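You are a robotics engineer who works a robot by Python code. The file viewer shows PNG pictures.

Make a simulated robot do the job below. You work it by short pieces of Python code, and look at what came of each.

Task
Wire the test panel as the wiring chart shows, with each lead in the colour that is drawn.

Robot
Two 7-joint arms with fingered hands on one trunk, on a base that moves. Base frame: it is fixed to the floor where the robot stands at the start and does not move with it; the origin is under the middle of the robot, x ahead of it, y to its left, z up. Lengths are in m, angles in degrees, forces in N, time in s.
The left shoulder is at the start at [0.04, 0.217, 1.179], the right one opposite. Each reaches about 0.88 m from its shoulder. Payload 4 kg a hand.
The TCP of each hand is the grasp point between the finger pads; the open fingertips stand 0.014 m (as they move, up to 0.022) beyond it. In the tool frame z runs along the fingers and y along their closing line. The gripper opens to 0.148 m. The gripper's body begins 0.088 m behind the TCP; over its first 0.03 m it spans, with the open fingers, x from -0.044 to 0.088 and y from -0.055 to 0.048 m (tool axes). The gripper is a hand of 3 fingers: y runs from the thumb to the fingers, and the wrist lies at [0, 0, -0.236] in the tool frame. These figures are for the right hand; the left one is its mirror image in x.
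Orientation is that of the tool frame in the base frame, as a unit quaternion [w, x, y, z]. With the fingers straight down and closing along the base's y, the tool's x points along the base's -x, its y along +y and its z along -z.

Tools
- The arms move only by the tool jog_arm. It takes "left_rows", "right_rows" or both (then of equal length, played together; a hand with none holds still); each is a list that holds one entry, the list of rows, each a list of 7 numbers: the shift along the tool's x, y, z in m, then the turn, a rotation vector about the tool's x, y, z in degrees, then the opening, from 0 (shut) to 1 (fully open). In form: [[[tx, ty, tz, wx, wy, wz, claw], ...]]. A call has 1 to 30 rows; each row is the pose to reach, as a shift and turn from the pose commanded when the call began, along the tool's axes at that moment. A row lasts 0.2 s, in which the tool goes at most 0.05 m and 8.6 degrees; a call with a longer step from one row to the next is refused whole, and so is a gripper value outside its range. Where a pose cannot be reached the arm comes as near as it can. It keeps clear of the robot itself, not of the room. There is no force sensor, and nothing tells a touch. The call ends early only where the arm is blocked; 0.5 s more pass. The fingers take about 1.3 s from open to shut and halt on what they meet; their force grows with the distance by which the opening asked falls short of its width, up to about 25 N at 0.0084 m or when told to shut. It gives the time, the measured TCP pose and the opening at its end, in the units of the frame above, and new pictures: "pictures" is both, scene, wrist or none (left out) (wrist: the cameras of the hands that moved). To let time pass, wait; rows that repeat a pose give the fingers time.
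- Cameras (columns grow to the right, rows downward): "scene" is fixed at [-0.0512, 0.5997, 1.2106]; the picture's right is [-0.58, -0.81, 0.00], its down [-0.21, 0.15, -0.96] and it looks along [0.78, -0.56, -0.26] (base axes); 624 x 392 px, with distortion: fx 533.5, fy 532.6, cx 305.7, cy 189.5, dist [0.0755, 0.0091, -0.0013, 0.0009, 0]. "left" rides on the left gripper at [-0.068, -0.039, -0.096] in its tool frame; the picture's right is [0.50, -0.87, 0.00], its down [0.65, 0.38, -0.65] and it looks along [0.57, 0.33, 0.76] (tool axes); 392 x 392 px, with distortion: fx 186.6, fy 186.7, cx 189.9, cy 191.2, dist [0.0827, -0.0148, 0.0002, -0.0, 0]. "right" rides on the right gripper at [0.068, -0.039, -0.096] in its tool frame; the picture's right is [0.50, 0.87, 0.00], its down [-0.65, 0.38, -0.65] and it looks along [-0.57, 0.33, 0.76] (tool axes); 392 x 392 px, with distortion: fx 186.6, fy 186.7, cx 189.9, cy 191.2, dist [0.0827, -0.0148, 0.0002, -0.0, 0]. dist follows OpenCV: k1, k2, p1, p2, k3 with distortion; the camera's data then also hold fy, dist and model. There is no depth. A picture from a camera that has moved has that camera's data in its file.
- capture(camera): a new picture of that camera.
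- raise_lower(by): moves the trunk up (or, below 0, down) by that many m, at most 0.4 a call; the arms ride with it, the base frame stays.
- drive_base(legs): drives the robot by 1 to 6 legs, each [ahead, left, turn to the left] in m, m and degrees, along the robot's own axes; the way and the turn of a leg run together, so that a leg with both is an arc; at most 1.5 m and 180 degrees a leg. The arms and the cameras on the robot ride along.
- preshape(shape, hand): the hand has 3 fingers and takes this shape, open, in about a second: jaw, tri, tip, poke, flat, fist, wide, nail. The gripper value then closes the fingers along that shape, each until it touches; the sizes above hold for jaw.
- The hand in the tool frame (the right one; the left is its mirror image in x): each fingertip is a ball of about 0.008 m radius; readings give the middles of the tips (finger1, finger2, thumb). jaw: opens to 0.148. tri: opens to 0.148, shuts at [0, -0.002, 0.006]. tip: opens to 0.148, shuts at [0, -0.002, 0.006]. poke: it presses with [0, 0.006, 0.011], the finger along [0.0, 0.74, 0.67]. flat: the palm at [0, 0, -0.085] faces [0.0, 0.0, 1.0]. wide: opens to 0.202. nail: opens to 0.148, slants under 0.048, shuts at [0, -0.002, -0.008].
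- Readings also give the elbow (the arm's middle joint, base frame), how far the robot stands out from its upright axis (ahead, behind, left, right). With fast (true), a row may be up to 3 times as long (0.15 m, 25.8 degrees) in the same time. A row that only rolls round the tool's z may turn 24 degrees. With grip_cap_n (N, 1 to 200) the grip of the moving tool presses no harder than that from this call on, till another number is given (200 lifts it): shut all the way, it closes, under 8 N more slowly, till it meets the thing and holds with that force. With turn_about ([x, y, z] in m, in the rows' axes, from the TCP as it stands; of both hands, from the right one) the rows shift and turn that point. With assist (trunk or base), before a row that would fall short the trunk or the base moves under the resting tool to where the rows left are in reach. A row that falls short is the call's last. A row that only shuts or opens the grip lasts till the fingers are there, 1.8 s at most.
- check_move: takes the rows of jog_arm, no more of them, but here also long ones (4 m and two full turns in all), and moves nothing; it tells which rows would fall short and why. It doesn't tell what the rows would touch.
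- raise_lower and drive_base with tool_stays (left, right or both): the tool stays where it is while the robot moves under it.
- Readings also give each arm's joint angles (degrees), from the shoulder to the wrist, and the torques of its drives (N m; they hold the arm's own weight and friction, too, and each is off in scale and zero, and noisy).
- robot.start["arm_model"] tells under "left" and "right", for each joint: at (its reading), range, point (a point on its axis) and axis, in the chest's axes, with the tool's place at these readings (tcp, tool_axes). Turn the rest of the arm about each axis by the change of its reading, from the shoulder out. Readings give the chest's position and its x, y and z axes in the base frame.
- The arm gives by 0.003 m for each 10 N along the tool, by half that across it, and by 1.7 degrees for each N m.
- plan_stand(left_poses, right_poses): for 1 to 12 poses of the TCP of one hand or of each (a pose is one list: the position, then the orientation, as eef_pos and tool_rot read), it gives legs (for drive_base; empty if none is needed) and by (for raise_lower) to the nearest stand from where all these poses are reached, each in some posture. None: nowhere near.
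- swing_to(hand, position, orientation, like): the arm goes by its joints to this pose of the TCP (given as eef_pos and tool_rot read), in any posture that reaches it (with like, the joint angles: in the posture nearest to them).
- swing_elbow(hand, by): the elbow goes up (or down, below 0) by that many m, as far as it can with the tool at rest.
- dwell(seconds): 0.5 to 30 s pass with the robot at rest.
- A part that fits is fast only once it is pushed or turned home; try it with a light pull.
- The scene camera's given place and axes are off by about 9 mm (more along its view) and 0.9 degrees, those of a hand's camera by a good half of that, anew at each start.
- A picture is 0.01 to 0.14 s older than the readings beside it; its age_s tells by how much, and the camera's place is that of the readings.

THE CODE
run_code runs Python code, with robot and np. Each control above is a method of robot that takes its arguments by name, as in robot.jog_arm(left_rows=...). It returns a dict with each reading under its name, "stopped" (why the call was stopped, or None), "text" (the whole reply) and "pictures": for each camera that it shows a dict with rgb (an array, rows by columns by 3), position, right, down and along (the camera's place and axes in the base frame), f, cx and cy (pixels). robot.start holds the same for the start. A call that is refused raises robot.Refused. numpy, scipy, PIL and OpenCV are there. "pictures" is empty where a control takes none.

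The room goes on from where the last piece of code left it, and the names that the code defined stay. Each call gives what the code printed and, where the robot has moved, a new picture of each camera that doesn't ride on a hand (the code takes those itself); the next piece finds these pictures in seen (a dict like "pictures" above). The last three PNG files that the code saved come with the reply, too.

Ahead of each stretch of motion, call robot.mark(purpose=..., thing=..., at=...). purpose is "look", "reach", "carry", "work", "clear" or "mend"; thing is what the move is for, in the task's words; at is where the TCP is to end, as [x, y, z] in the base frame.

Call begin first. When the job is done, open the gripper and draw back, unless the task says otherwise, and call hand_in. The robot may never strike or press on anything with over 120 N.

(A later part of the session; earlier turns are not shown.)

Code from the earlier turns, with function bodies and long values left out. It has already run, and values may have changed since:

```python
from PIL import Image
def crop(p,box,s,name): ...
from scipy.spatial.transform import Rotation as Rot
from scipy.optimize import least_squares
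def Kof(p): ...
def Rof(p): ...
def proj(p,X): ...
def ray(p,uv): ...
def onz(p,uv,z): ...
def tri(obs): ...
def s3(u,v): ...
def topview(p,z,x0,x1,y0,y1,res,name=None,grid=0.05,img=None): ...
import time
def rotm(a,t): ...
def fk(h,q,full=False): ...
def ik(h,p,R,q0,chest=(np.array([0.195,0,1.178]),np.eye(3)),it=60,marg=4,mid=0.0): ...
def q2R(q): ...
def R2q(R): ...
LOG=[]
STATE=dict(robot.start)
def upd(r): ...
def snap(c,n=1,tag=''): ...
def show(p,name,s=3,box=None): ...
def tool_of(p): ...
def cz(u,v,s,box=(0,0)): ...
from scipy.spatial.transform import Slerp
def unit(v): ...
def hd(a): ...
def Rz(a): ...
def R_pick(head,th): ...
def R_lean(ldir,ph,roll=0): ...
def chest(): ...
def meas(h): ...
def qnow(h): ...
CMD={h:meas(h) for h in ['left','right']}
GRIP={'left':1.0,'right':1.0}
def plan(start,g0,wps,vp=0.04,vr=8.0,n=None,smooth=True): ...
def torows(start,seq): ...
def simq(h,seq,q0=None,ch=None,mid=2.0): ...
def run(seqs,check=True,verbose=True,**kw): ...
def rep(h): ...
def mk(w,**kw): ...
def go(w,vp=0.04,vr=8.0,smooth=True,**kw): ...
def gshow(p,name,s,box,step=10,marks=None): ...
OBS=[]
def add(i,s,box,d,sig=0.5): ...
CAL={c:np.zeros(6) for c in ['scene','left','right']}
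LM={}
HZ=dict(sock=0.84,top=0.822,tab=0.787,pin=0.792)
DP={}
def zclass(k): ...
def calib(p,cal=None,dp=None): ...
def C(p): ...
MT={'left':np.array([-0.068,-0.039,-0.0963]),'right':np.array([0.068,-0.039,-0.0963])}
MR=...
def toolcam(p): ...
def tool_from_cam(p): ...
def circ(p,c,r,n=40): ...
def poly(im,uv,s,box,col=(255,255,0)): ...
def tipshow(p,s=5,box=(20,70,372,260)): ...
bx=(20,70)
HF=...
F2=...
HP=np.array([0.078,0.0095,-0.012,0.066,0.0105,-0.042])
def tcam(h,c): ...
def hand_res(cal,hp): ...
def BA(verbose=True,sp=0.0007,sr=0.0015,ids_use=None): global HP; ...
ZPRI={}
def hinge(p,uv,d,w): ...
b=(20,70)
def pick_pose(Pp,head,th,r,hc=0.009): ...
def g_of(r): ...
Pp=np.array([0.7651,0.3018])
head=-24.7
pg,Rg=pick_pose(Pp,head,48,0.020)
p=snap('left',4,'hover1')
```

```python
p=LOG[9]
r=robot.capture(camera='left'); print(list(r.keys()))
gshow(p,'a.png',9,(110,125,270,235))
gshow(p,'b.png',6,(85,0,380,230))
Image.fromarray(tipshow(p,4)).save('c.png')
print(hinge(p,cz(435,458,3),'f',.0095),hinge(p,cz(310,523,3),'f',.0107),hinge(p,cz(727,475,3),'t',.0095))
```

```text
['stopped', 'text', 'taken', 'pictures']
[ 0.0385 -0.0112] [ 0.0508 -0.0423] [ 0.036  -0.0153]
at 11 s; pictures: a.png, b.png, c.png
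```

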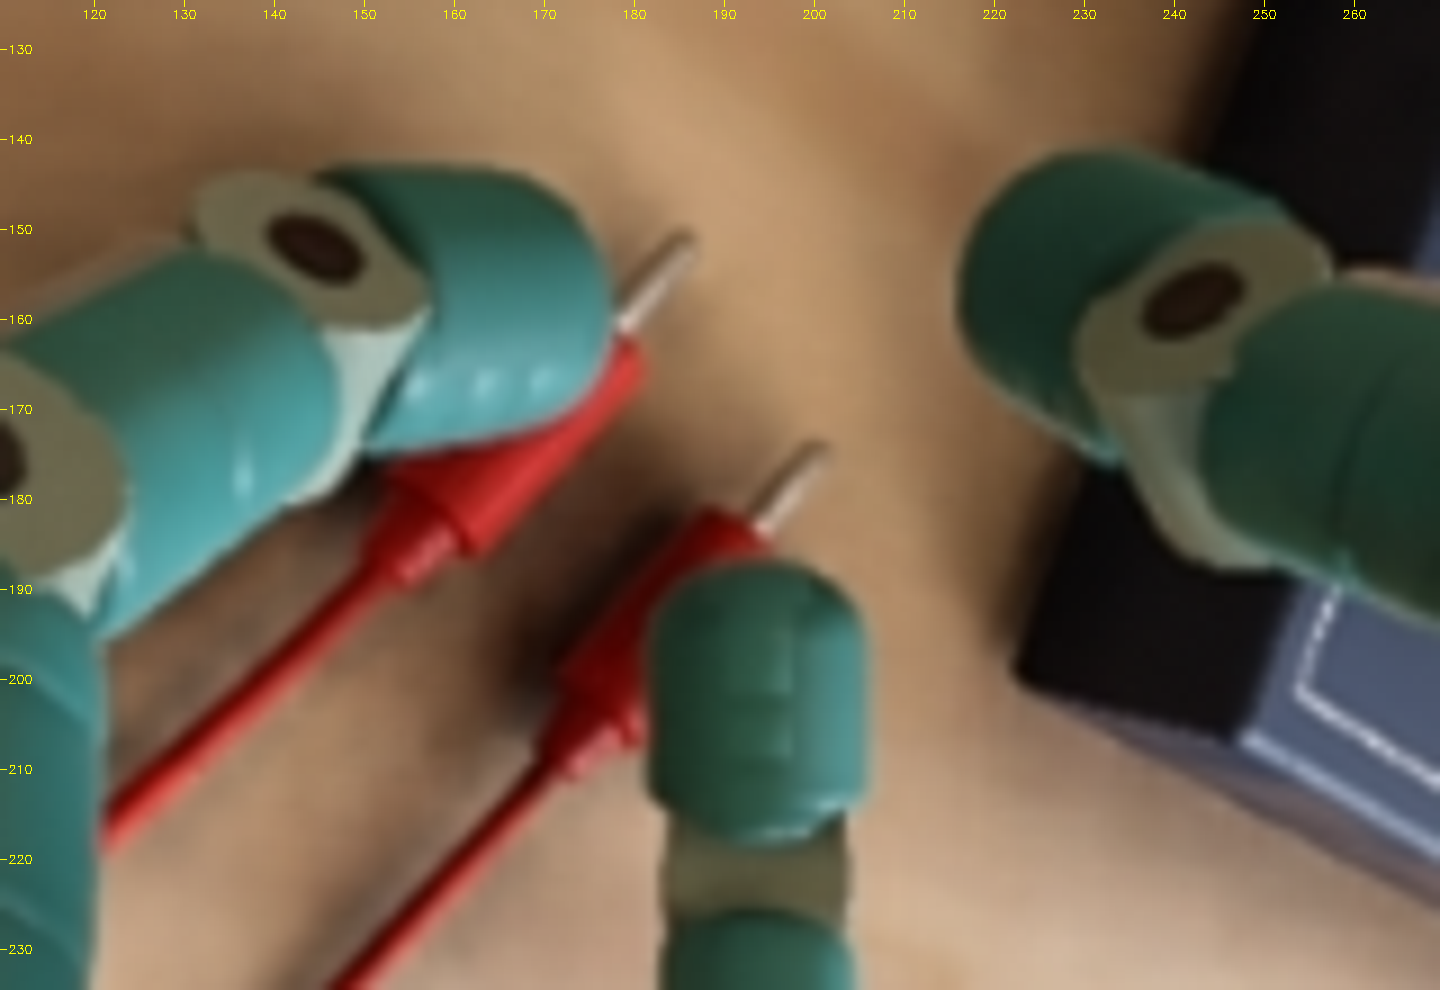

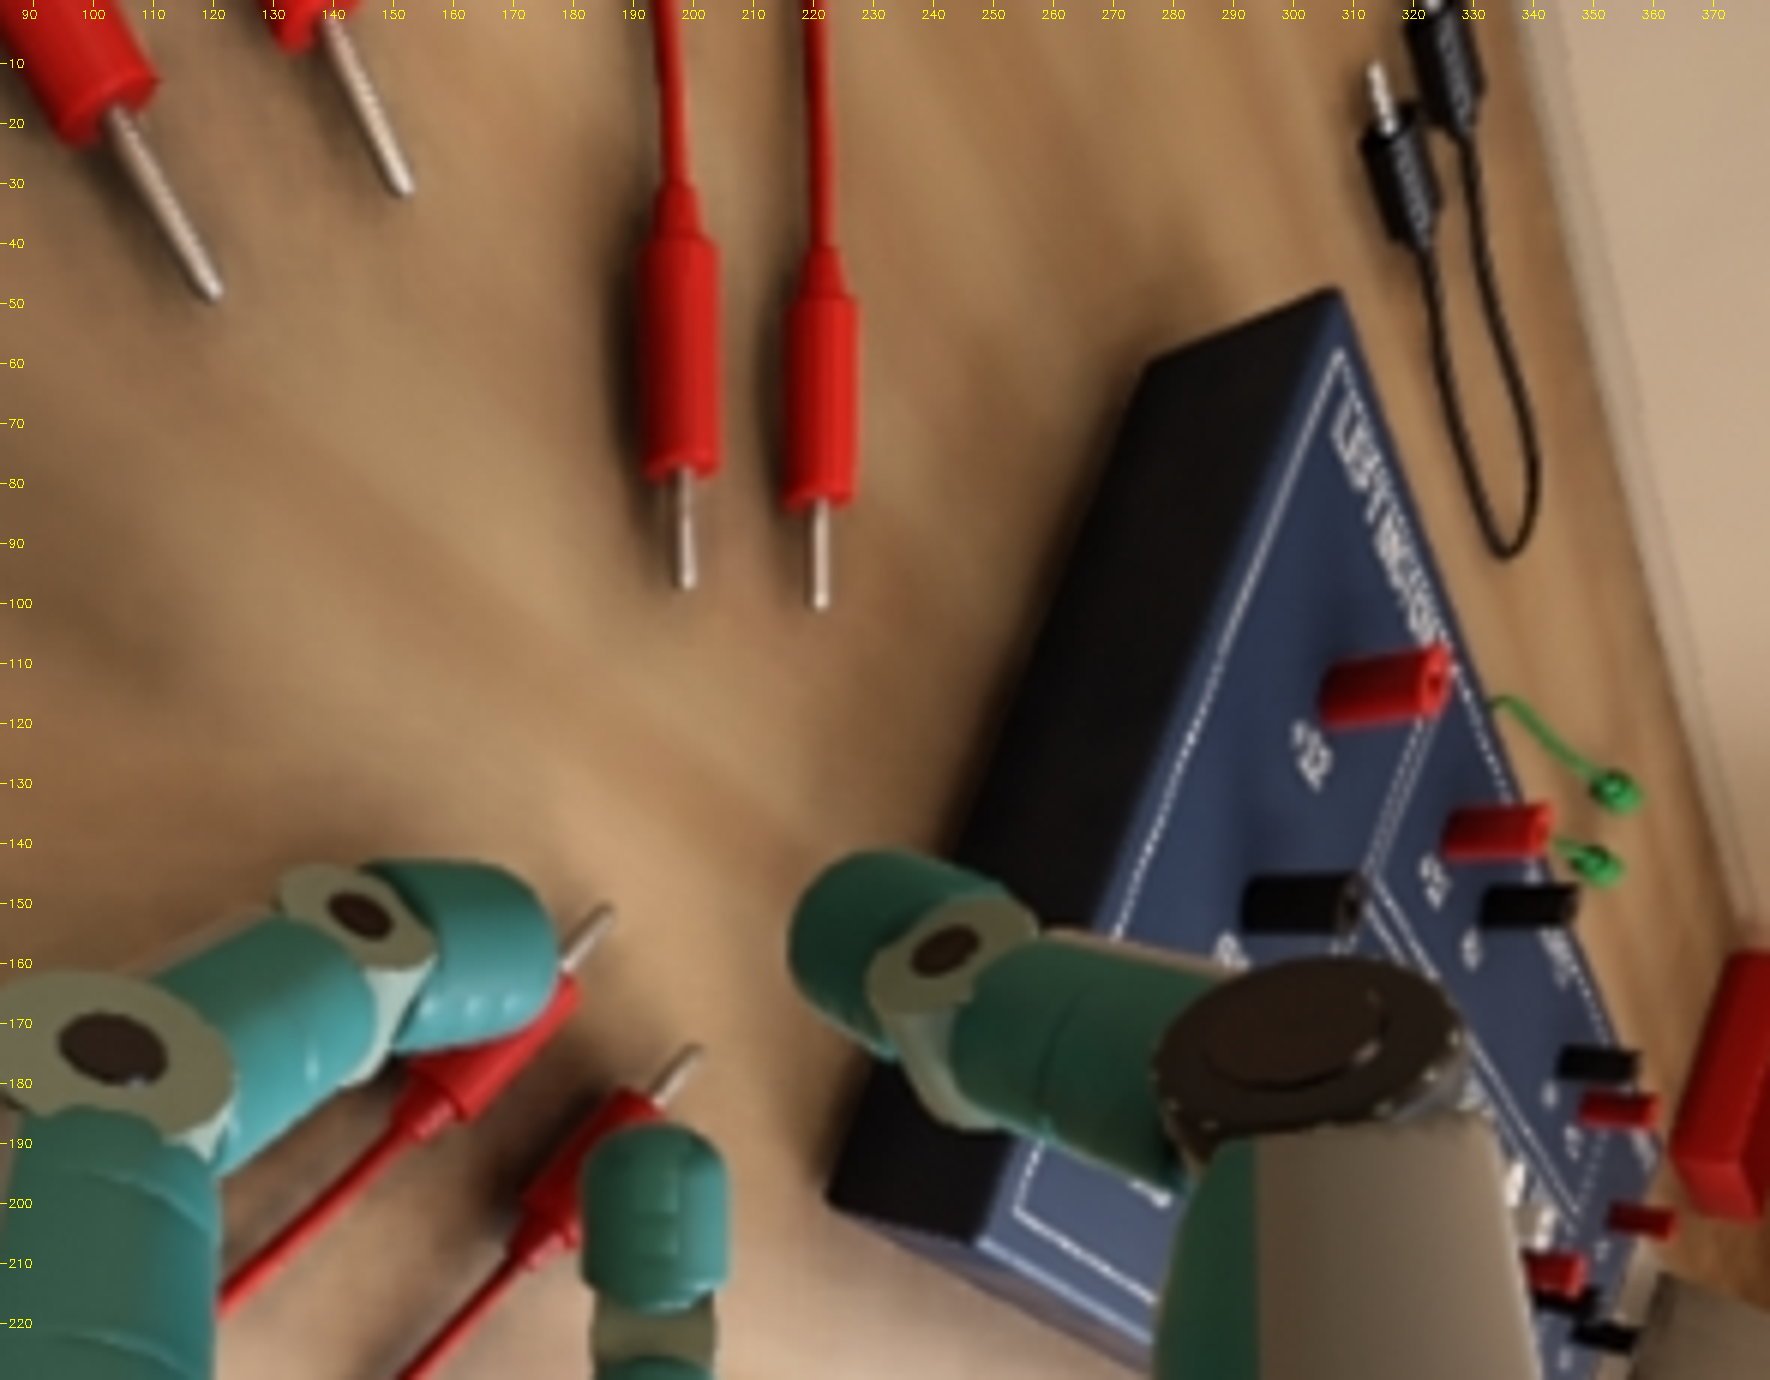

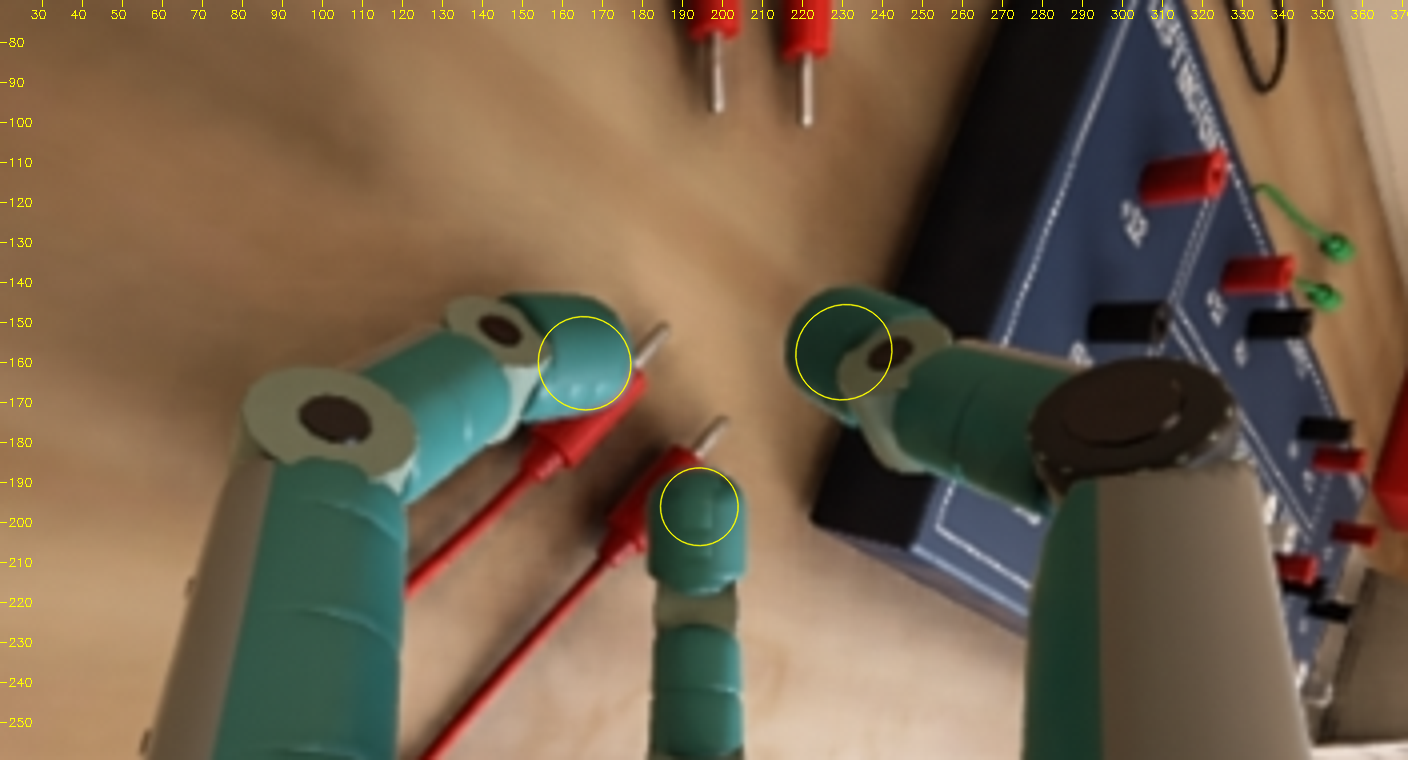

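```python
add(9,6,(85,0),dict(L12=(1433,682),L0=(1352,903),S12L=(1541,828),pBLt=(1337,287),pBLb=(1150,363),pFLb=(826,1198),pFLt=(976,1243),lLBL=(1339,351),lLFL=(1017,1212),t_r2A=(821,609),t_r2B=(688,589),t_r3A=(407,195),t_r3B=(217,299)),0.4)
add(9,9,(110,125),dict(t_r1A=(693,231),t_r1B=(826,441),t_rr1A=(428,514),t_rr1B=(597,703)),0.5)
add(6,7,(115,0),dict(t_r1A=(536,846),t_r1B=(612,997),t_rr1A=(383,998),t_rr1B=(478,1142)),0.5)
BA()
for k in ['t_r1A','t_rr1A','t_r1B','t_rr1B']: print(k,LM[k])
w=onz(C(LOG[9]),[cz(693,231,9,(110,125)),cz(428,514,9,(110,125)),cz(385,562,9,(110,125))],HZ['pin']); print(w,np.linalg.norm(w[0]-w[1]),np.linalg.norm(w[2]-w[1]),np.degrees(np.arctan2(*(w[0]-w[2])[1::-1])))
print(tool_from_cam(LOG[9])[0]-CMD['left'][0],tool_from_cam(LOG[6])[0]-[0.715,0.32,0.885])
p=C(LOG[9]); 
for a,b_,z in [((639,350),(718,350),0),((787,400),(857,400),0),((679,560),(696,560),0)]:
    d=ray(p,[cz(*a,6,(85,0)),cz(*b_,6,(85,0))]); m=unit(d.sum(0)); t=(HZ['pin']-p['position'][2])/m[2]; print('dia',np.linalg.norm(d[0]-d[1])*t)
```

```text
cost 32.58933280873427 341 HP [ 0.0781  0.0095 -0.0174  0.0662  0.0106 -0.049 ] [-0.3 -0.1 -0.2 -0.   0.3 -0.1  0.4  0.2  0.4 -0.3  0.5  0.4 -0.8 -0.5 -0.8  0.5 -0.   0.9  1.   0.1 -0.9 -0.2 -0.   0.1]
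scene [7.1 0.9 3.9] [ 0.79 -0.04  0.62] sd [5.2 4.4 3.3] [0.22 0.27 0.13]
left [  0.2   3.9 -10.2] [-0.49 -1.3  -0.26] sd [0.4 1.3 1.4] [0.22 0.16 0.11]
right [-1.   0.7 -3.3] [ 0.08  0.5  -0.19] sd [0.4 1.3 1.4] [0.13 0.15 0.13]
{'sock': 0.8564, 'top': 0.8382, 'tab': 0.8005, 'pin': 0.8053} [0.0012 0.0012 0.0013 0.0012]
2 [-0.1 -0.1 -0.1] [-0.01  0.03  0.  ] | 3 [-0.   0.2  0. ] [ 0.02 -0.01  0.03] | 4 [0.1 0.2 0.1] [ 0.   -0.02  0.02] | 6 [ 0.3  0.4 -0.4] [ 0.03 -0.01 -0.03] | 7 [-0.  -0.2 -0. ] [ 0.02  0.01 -0.04] | 9 [-0.3 -0.4  0.4] [-0.02  0.01  0.02] | 
[(0, 'pFLb', array([1.3, 0.5])), (0, 'pBLb', array([ 1.2, -0.2]))]
t_r1A [0.7959 0.288  0.8053]
t_rr1A [0.758  0.3061 0.8053]
t_r1B [0.7825 0.2608 0.8053]
t_rr1B [0.7456 0.279  0.8053]
[[0.796  0.2878 0.8053]
 [0.7581 0.3063 0.8053]
 [0.7524 0.3089 0.8053]] 0.04214633496066336 0.006339640508169468 -25.76077513228419
[-0.0002  0.0016  0.0009] [-0.0006  0.0024  0.0011]
dia 0.011485858218701272
dia 0.011190158335838123
dia 0.0026110809731533452
at 11 s; pictures: none, as the robot has not moved
```

```python
CMD['left']=(CMD['left'][0]+[-0.0004,0.0018,0.001],CMD['left'][1]); CMD['right']=(CMD['right'][0]+[-0.0019,0.0009,0.002],CMD['right'][1])
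head=-25.7; Pp=np.array([0.7581,0.3063,0])+0.008*hd(head)+0.0005*hd(head+90)
pg,Rg=pick_pose(Pp,head-8,46,0.0178,0.009)
robot.mark(purpose='reach',thing='red lead',at=list(pg))
go({'left':[(pg-0.006*hd(head)+[0,0,0.011],Rg,g_of(0.0178)),(pg,Rg,None)]},vp=0.006)
print(STATE['left_joint torques'])
p=snap('left',4,'down1'); gshow(p,'a.png',9,(110,115,270,235))
show(snap('scene',4,'down1'),'scene.png',8,(100,220,240,340))
print(tool_from_cam(p)[0]-CMD['left'][0])
```

```text
left t 13.4 pos [0.7682 0.3001 0.8208] err mm [ 1.  -2.1  0.9] deg [ 0.1 -0.  -0. ] gap 0.0201 
   q [56.9, 66.5, -83.1, 104.2, -128.0, 29.1, 7.3] tips [[-0.0149, 0.0089, 0.0059], [0.0153, 0.0075, 0.0051], [-0.0007, -0.0178, 0.0065]]
[11.82, 6.25, 4.67, 1.37, -0.27, -0.29, -0.01]
[ 0.0022 -0.0011  0.0002]
at 14 s; pictures: scene, a.png, scene.png
```

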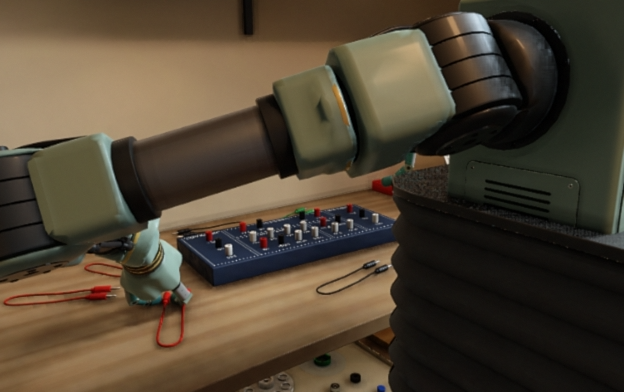

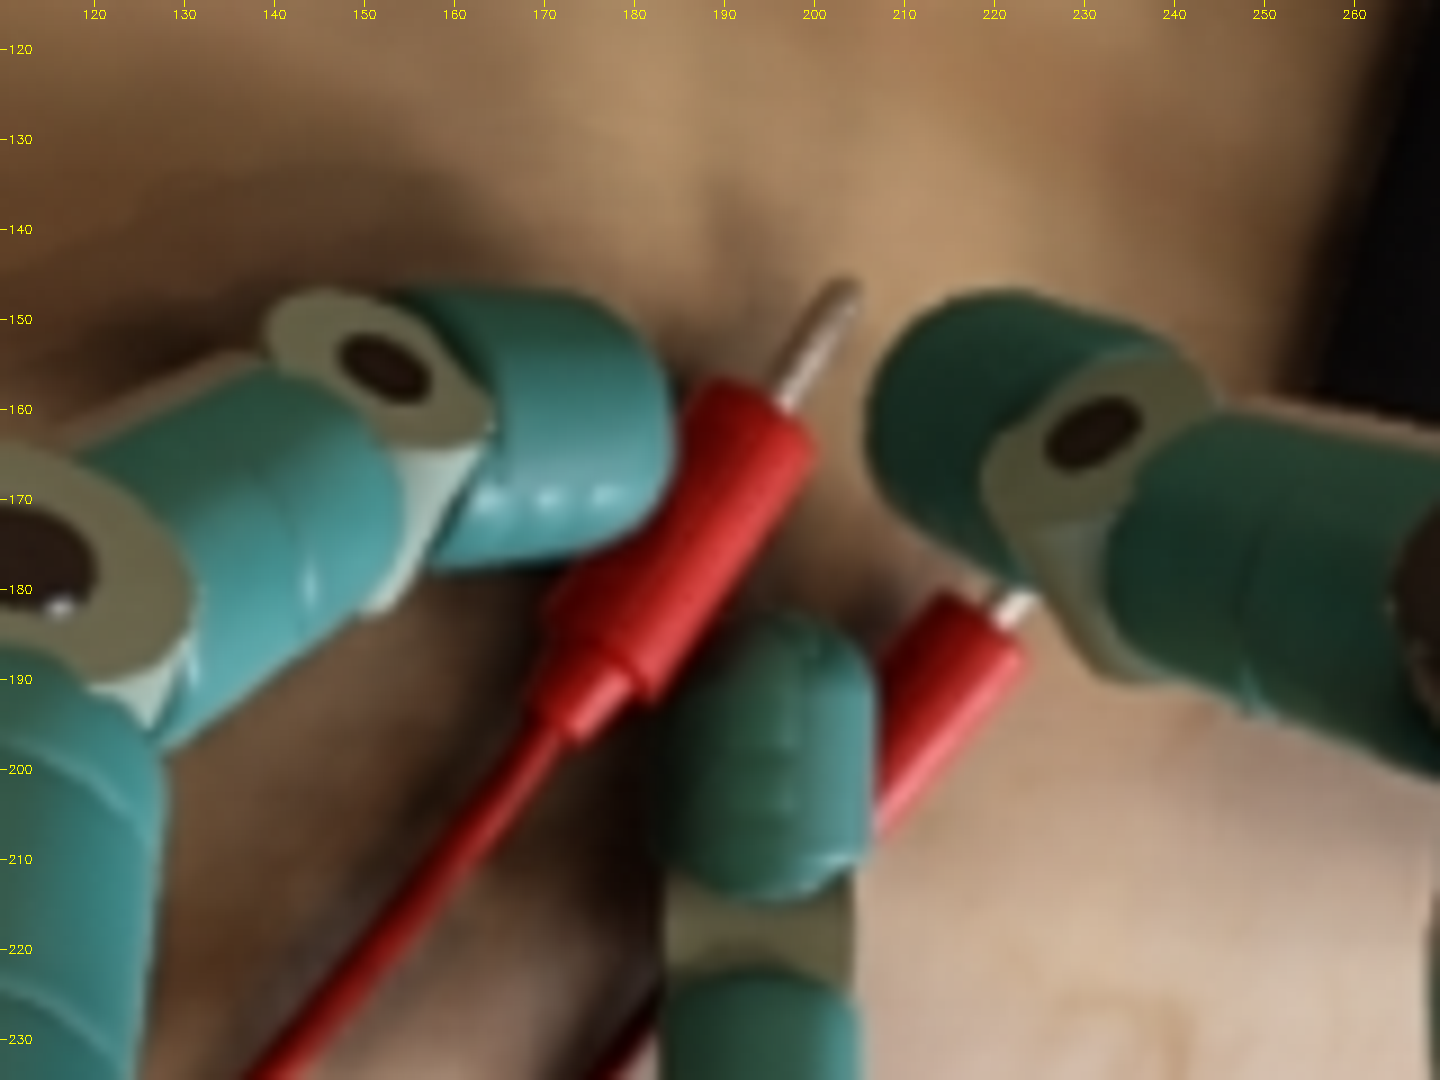

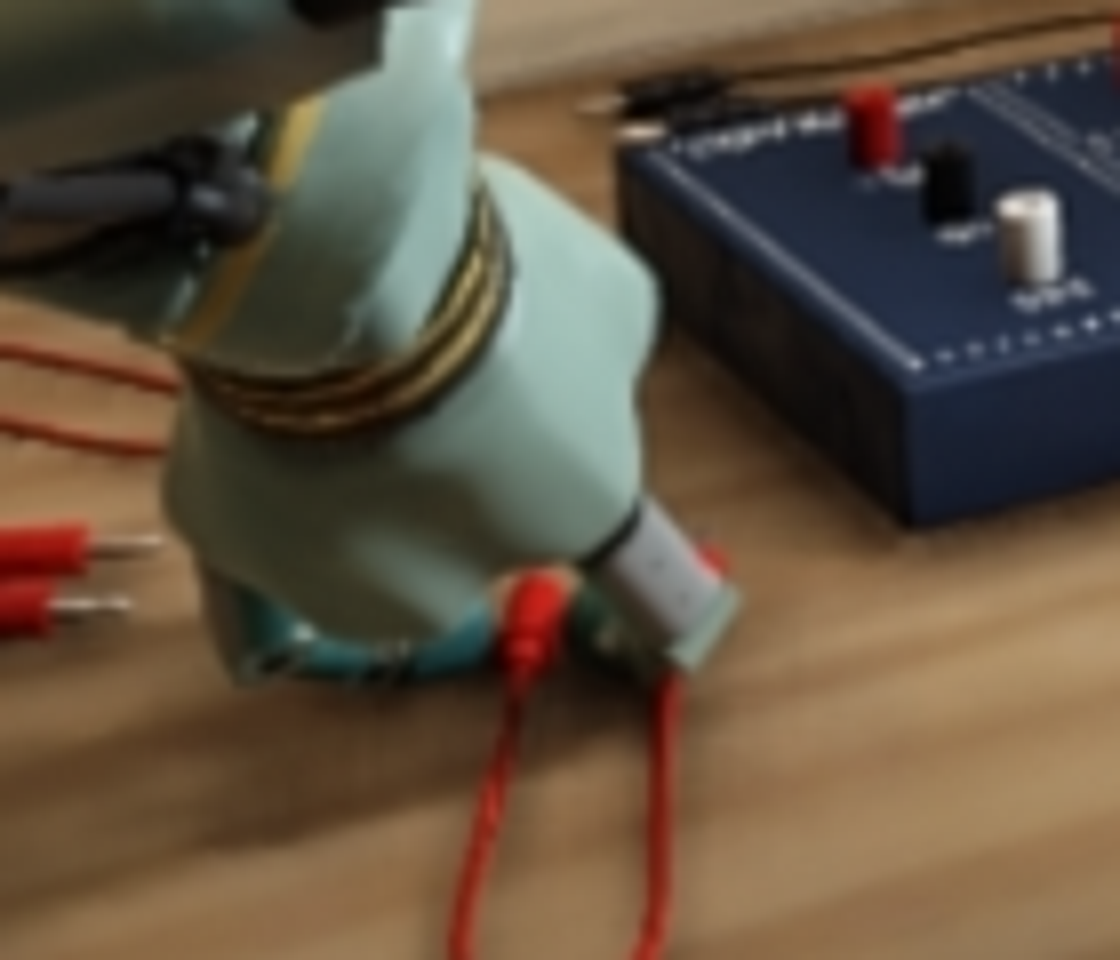

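```python
robot.mark(purpose='reach',thing='red lead',at=list(pg-[0,0,0.0012]))
p0,R0=CMD['left']
run({'left':[(p0-[0,0,0.0008],R0,GRIP['left']),(p0-[0,0,0.0013],R0,0.08),(p0-[0,0,0.0013],R0,0.0)]})
print(STATE['left_joint torques'])
p=snap('left',4,'shut1'); gshow(p,'a.png',9,(130,115,260,235))
print(tool_from_cam(p)[0]-CMD['left'][0])
```

```text
left t 15.0 pos [0.7677 0.3016 0.818 ] err mm [ 0.5 -0.6 -0.6] deg [ 0.1 -0.1 -0.1] gap 0.0135 
   q [56.6, 66.4, -83.1, 104.0, -128.0, 28.8, 7.3] tips [[-0.0103, 0.0016, 0.0027], [0.01, 0.0013, 0.0021], [0.0003, -0.0048, 0.0003]]
[12.47, 7.11, 5.28, 1.43, -0.06, -0.55, -0.01]
[-0.     -0.0011  0.001 ]
at 15 s; pictures: scene, a.png
```

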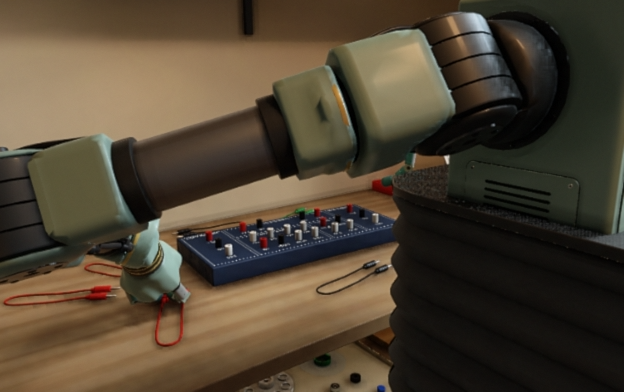

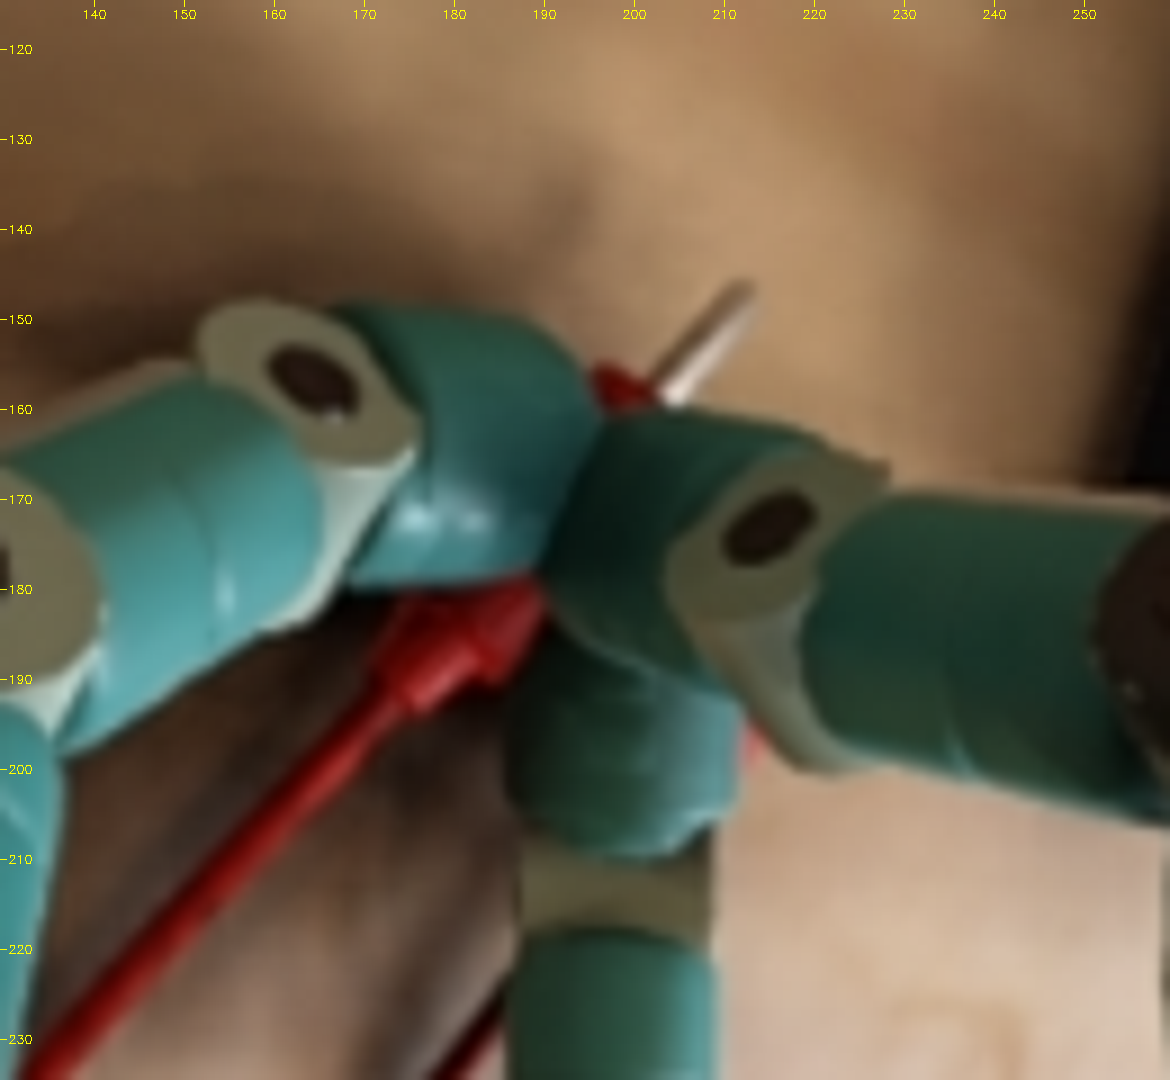

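```python
p0,R0=CMD['left']
robot.mark(purpose='carry',thing='red lead',at=list(p0+[0,0,0.04]))
go({'left':[(p0+[0,0,0.04],R0,0.0)]},vp=0.012)
p=snap('left',4,'lift1'); gshow(p,'a.png',9,(130,115,260,235))
show(snap('scene',4,'lift1'),'scene.png',8,(100,200,240,360))
```

```text
left t 16.6 pos [0.7682 0.3016 0.8585] err mm [ 1.  -0.6 -0.1] deg [ 0.1 -0.1 -0.1] gap 0.0135 
   q [60.7, 68.8, -81.9, 108.0, -125.6, 34.2, 5.0] tips [[-0.0103, 0.0016, 0.0027], [0.01, 0.0013, 0.0021], [-0.0005, -0.0041, 0.0003]]
at 17 s; pictures: scene, a.png, scene.png
```

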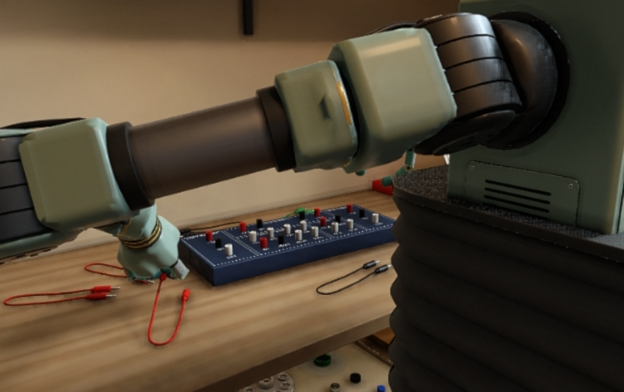

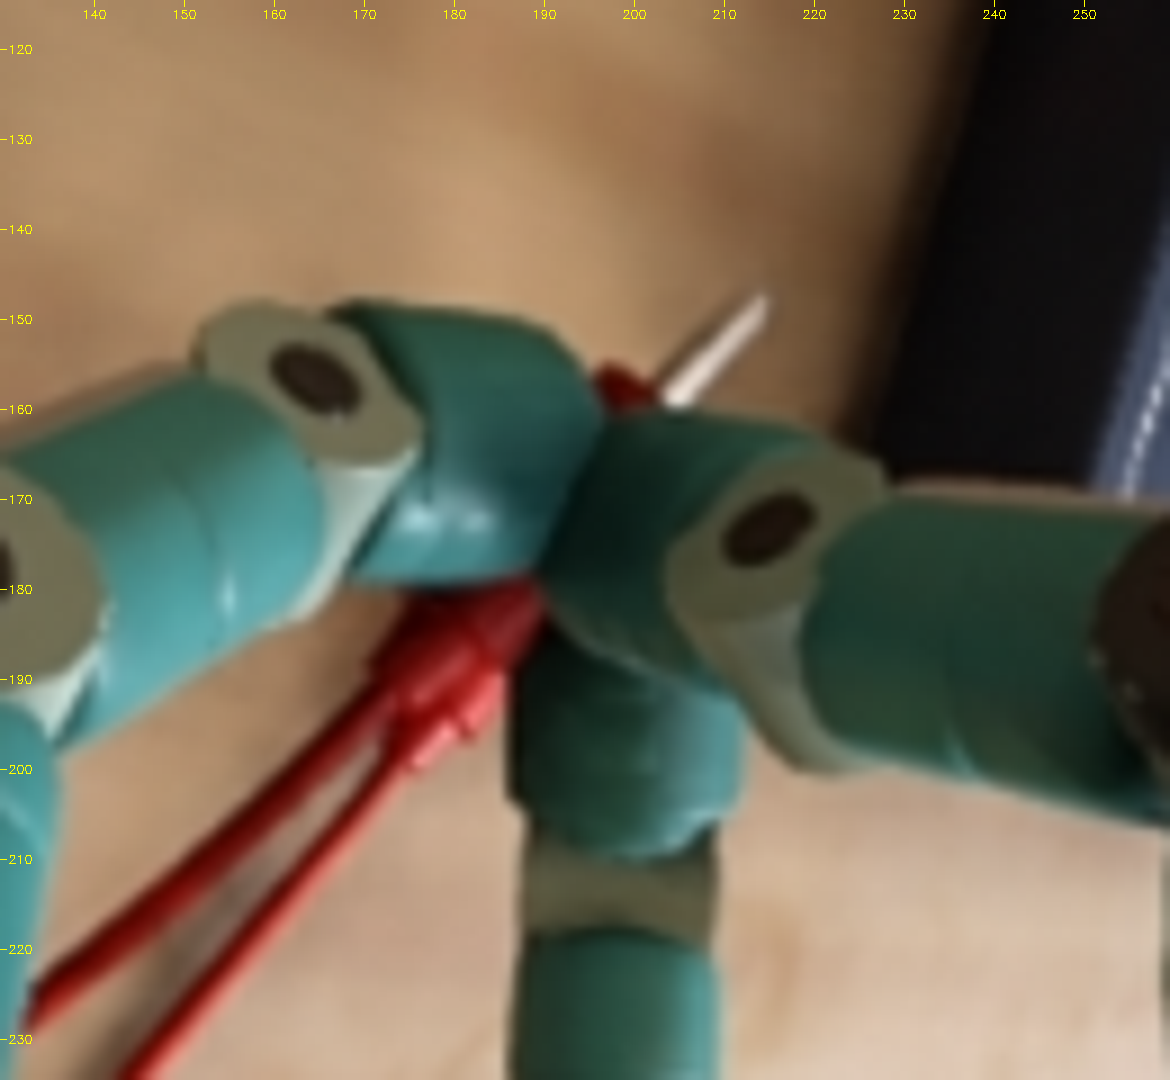

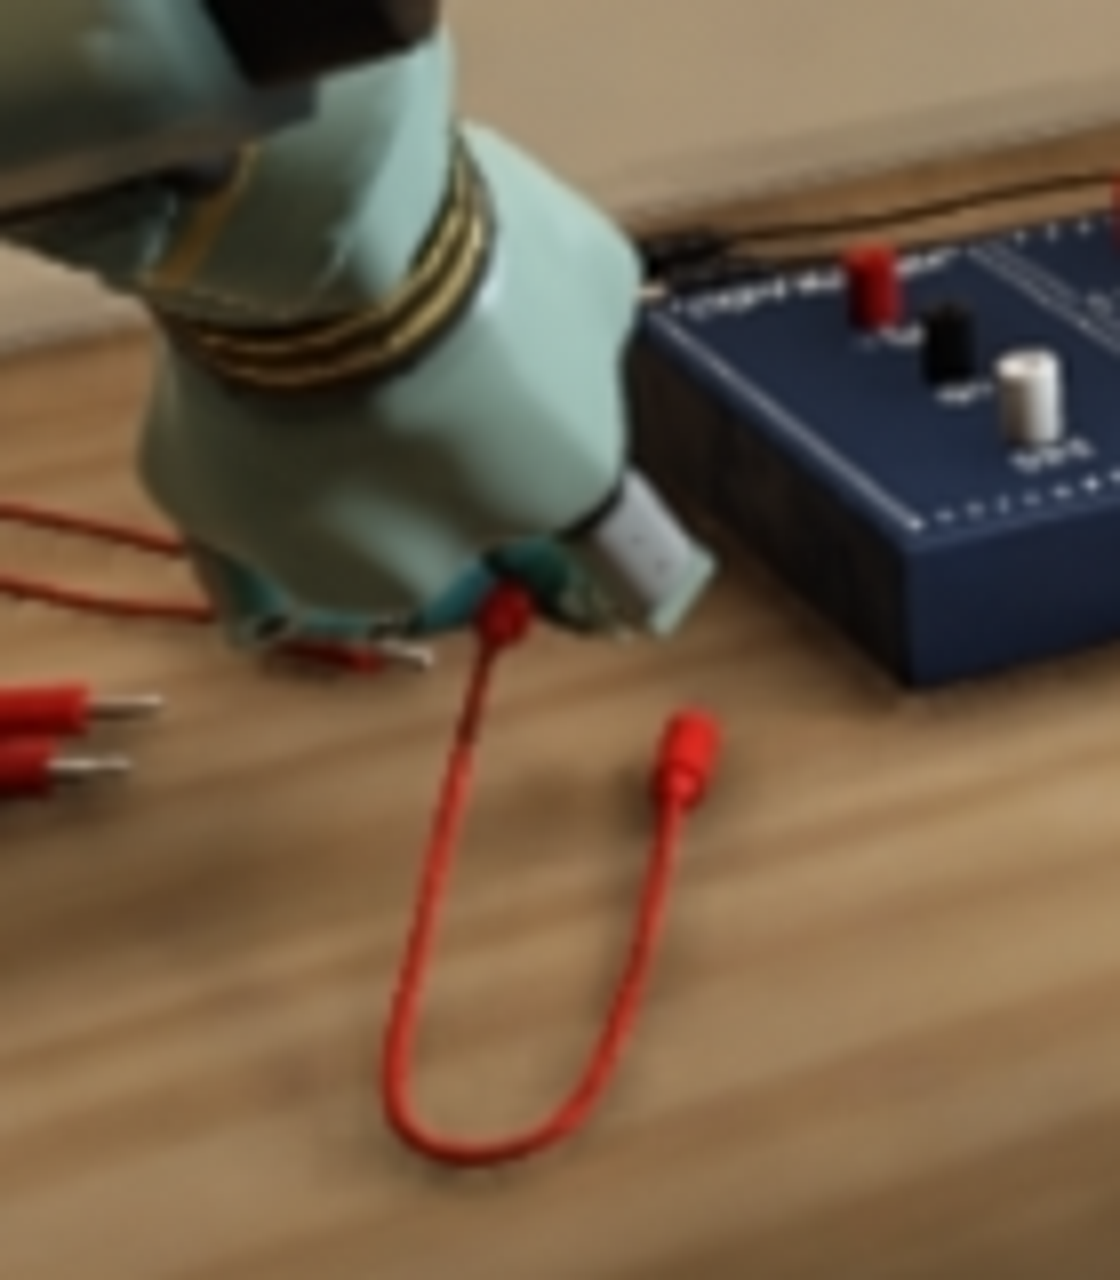

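```python
p0,R0=CMD['left']
Rl=R_lean(115,46)
wl=[([0.73,0.29,0.99],Rot.from_matrix(R0).as_matrix()@Rz(0),0.0),([0.67,0.12,1.12],Rl,0.0)]
Rm=Slerp([0,1],Rot.from_matrix([R0,Rl]))(0.2).as_matrix()
wl=[([0.73,0.29,1.0],Rm,0.0),([0.69,0.2,1.10],Slerp([0,1],Rot.from_matrix([R0,Rl]))(0.6).as_matrix(),0.0),([0.67,0.10,1.12],Rl,0.0)]
s=mk({'left':wl},vp=0.03); q,w=simq('left',s['left']); print(len(s['left']),w,q[::4].round(0),q[-1].round(0))
print(Rot.from_matrix(R0.T@Rl).as_rotvec(degrees=True))
robot.mark(purpose='carry',thing='red lead',at=[0.67,0.10,1.12])
run(s)
for c in ['left','right']: show(snap(c,3,'hang1'),c+'.png')
show(snap('scene',3,'hang1'),'scene.png',3)
```

```text
23 0.004469154776550141 [[  60.   69.  -79.  109. -125.   38.    6.]
 [  69.   72.  -69.  119. -120.   63.   23.]
 [  79.   68.  -66.  121. -116.   80.   51.]
 [  87.   63.  -66.  121. -110.   88.   82.]
 [  89.   58.  -65.  121. -105.   85.  116.]
 [  86.   54.  -62.  124. -106.   81.  154.]] [  84.   52.  -59.  126. -108.   81.  167.]
[ -31.2915    0.     -155.2773]
left t 21.7 pos [0.6704 0.099  1.1193] err mm [ 0.4 -1.  -0.7] deg [-0.1  0.1 -0.2] gap 0.0136 
   q [80.1, 50.7, -53.3, 126.4, -110.6, 85.0, 166.2] tips [[-0.0103, 0.0016, 0.0027], [0.01, 0.0013, 0.0021], [-0.0005, -0.0041, 0.0003]]
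at 25 s; pictures: scene, left.png, right.png, scene.png
```

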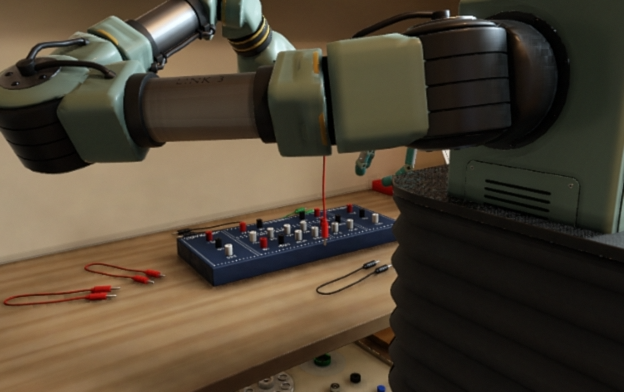

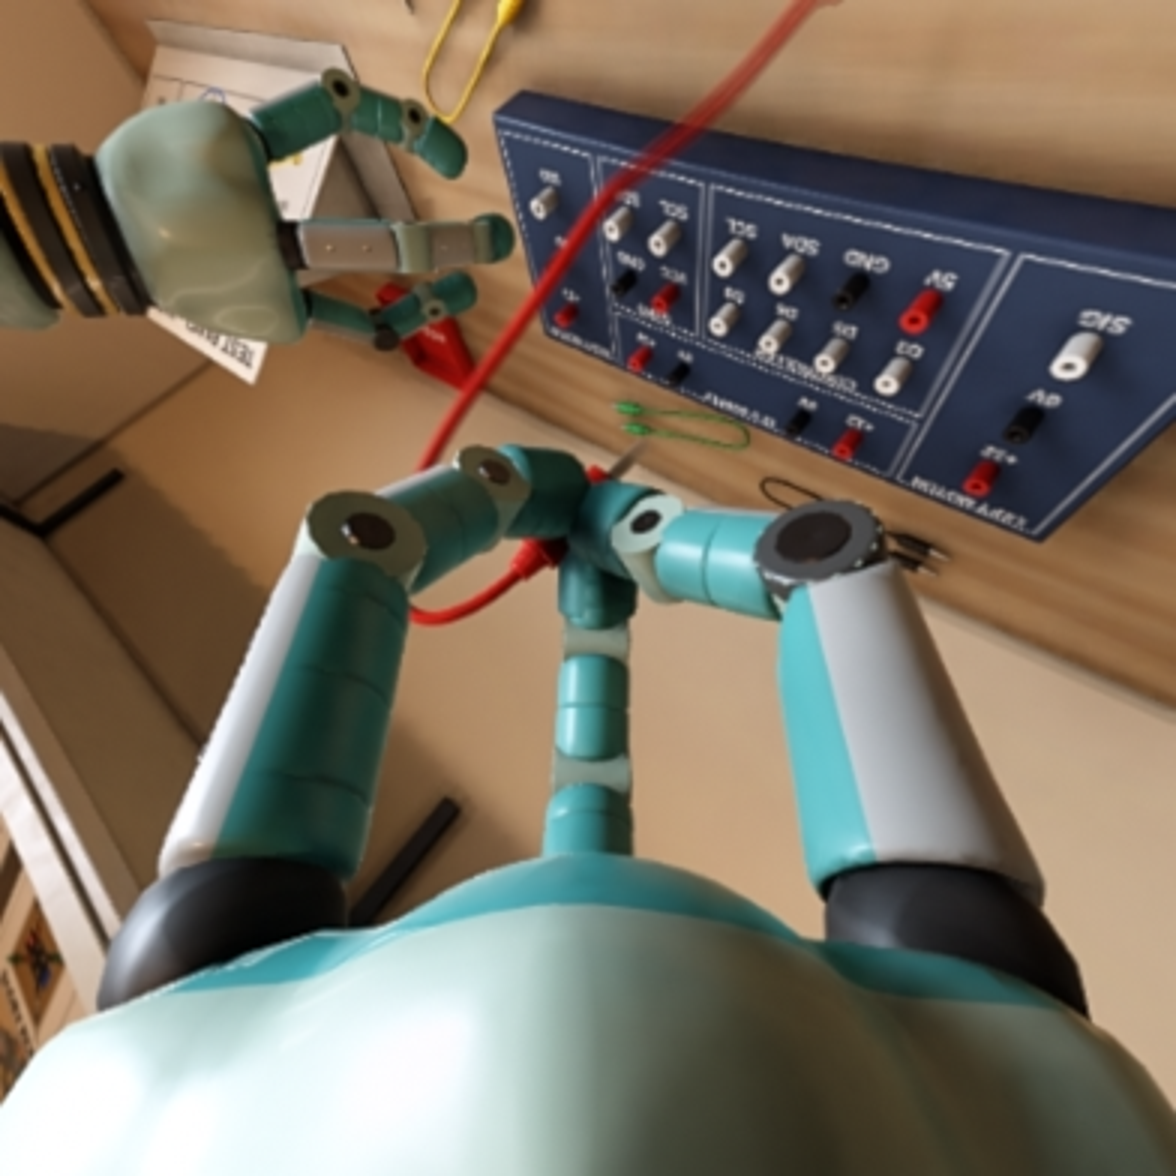

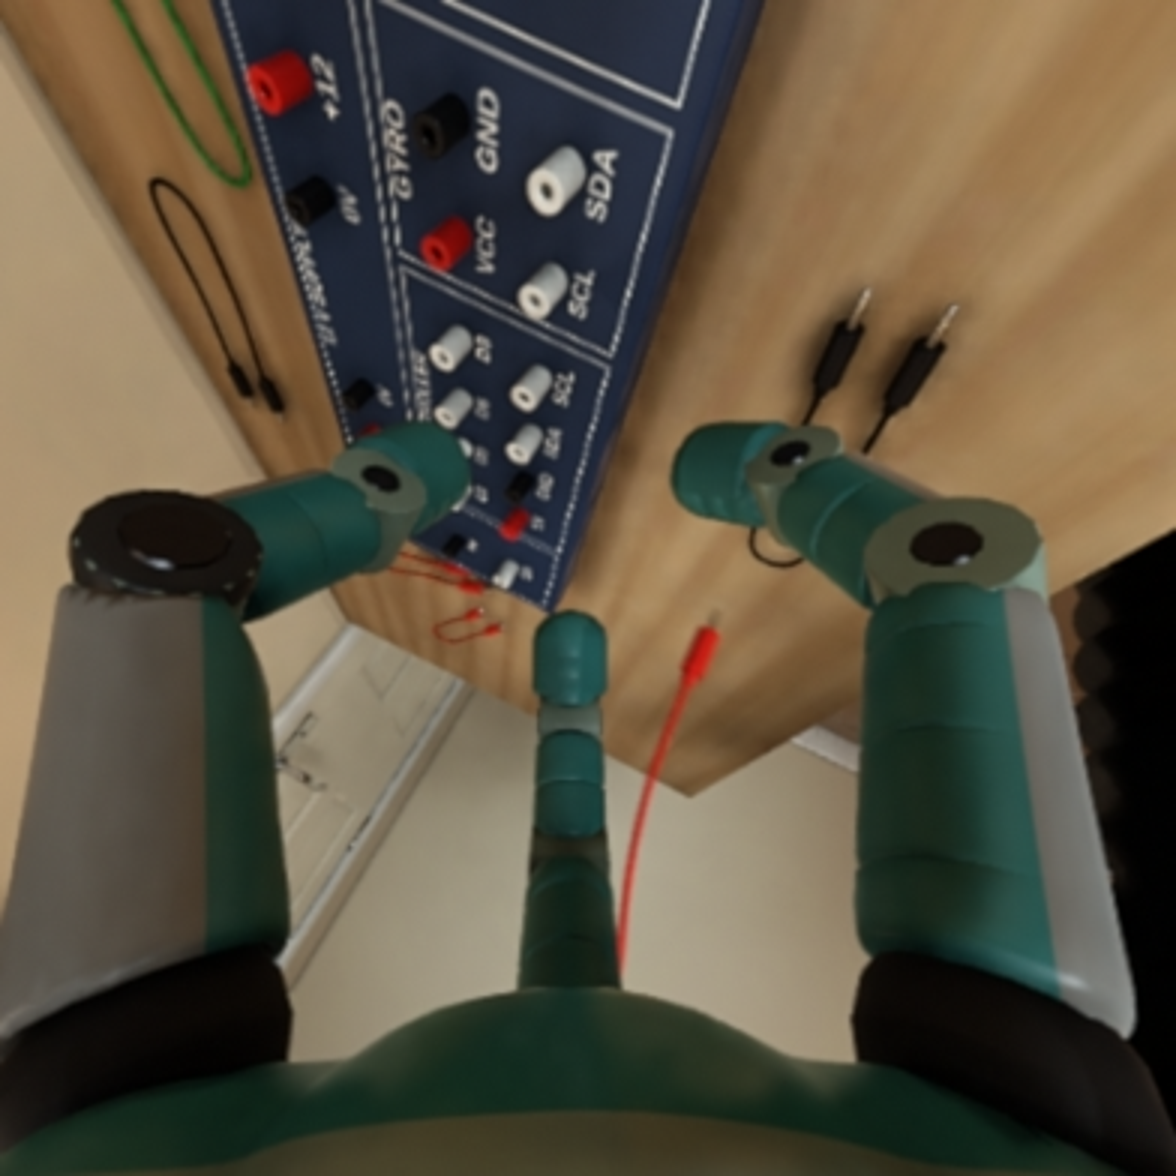

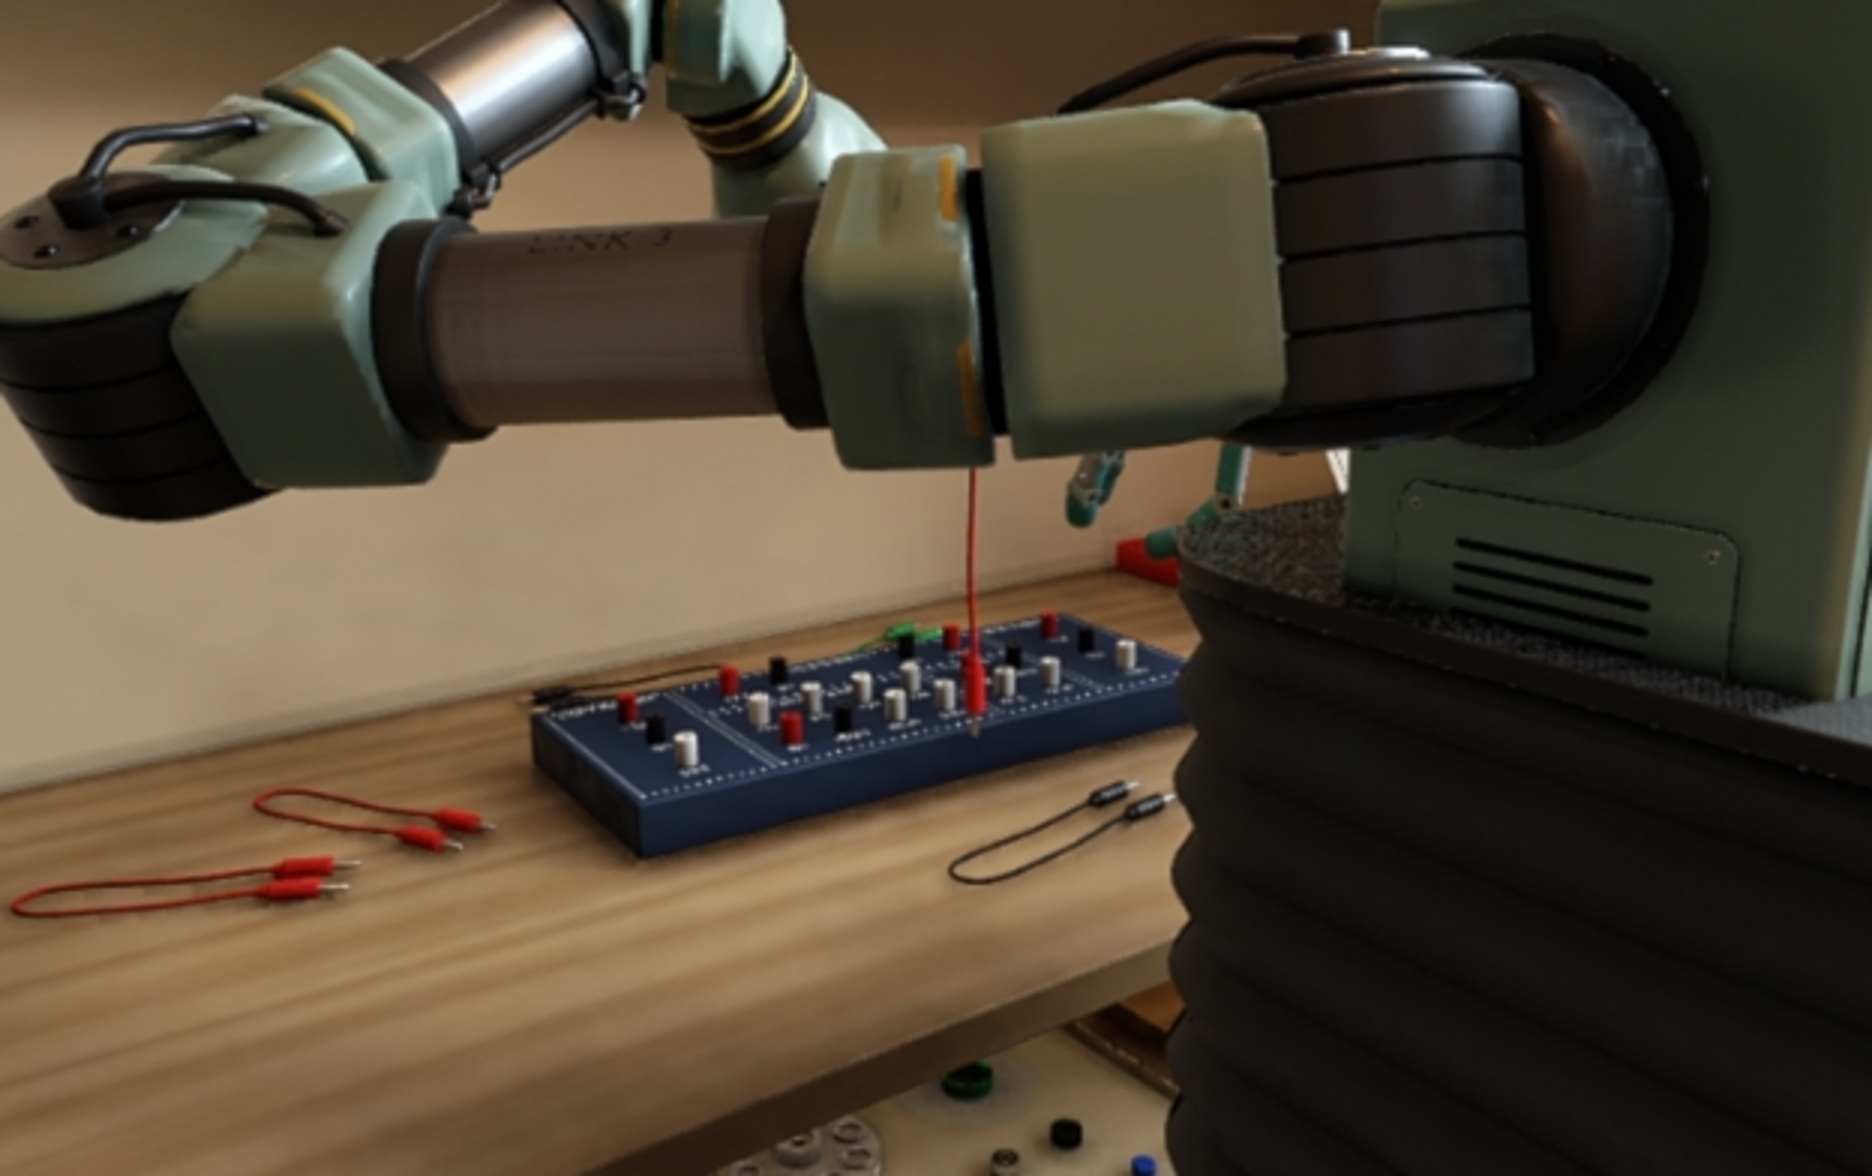

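```python
def redmask(im):
    im=im.astype(float); return (im[...,0]-np.maximum(im[...,1],im[...,2]))/(im[...,0]+20)
for i in range(4):
    a=snap('right',1,'hang'); m=redmask(a['rgb'])[200:232,222:250]>0.55; yy,xx=np.nonzero(m); print(xx.mean()+222,yy.mean()+200,a['age_s']); time.sleep(0.23)
pr=snap('right',3,'hang'); ps=snap('scene',3,'hang'); pl=snap('left',3,'hang')
Image.fromarray(np.hstack([gshow(pr,None,10,(205,190,260,250)),gshow(ps,None,10,(300,200,350,260))])).save('a.png')
gshow(pl,'b.png',6,(155,20,392,205))
```

```text
229.54347826086956 217.90579710144928 0.048
229.54347826086956 217.90579710144928 0.048
229.54347826086956 217.90579710144928 0.048
229.57664233576642 217.8905109489051 0.048
at 25 s; pictures: a.png, b.png
```

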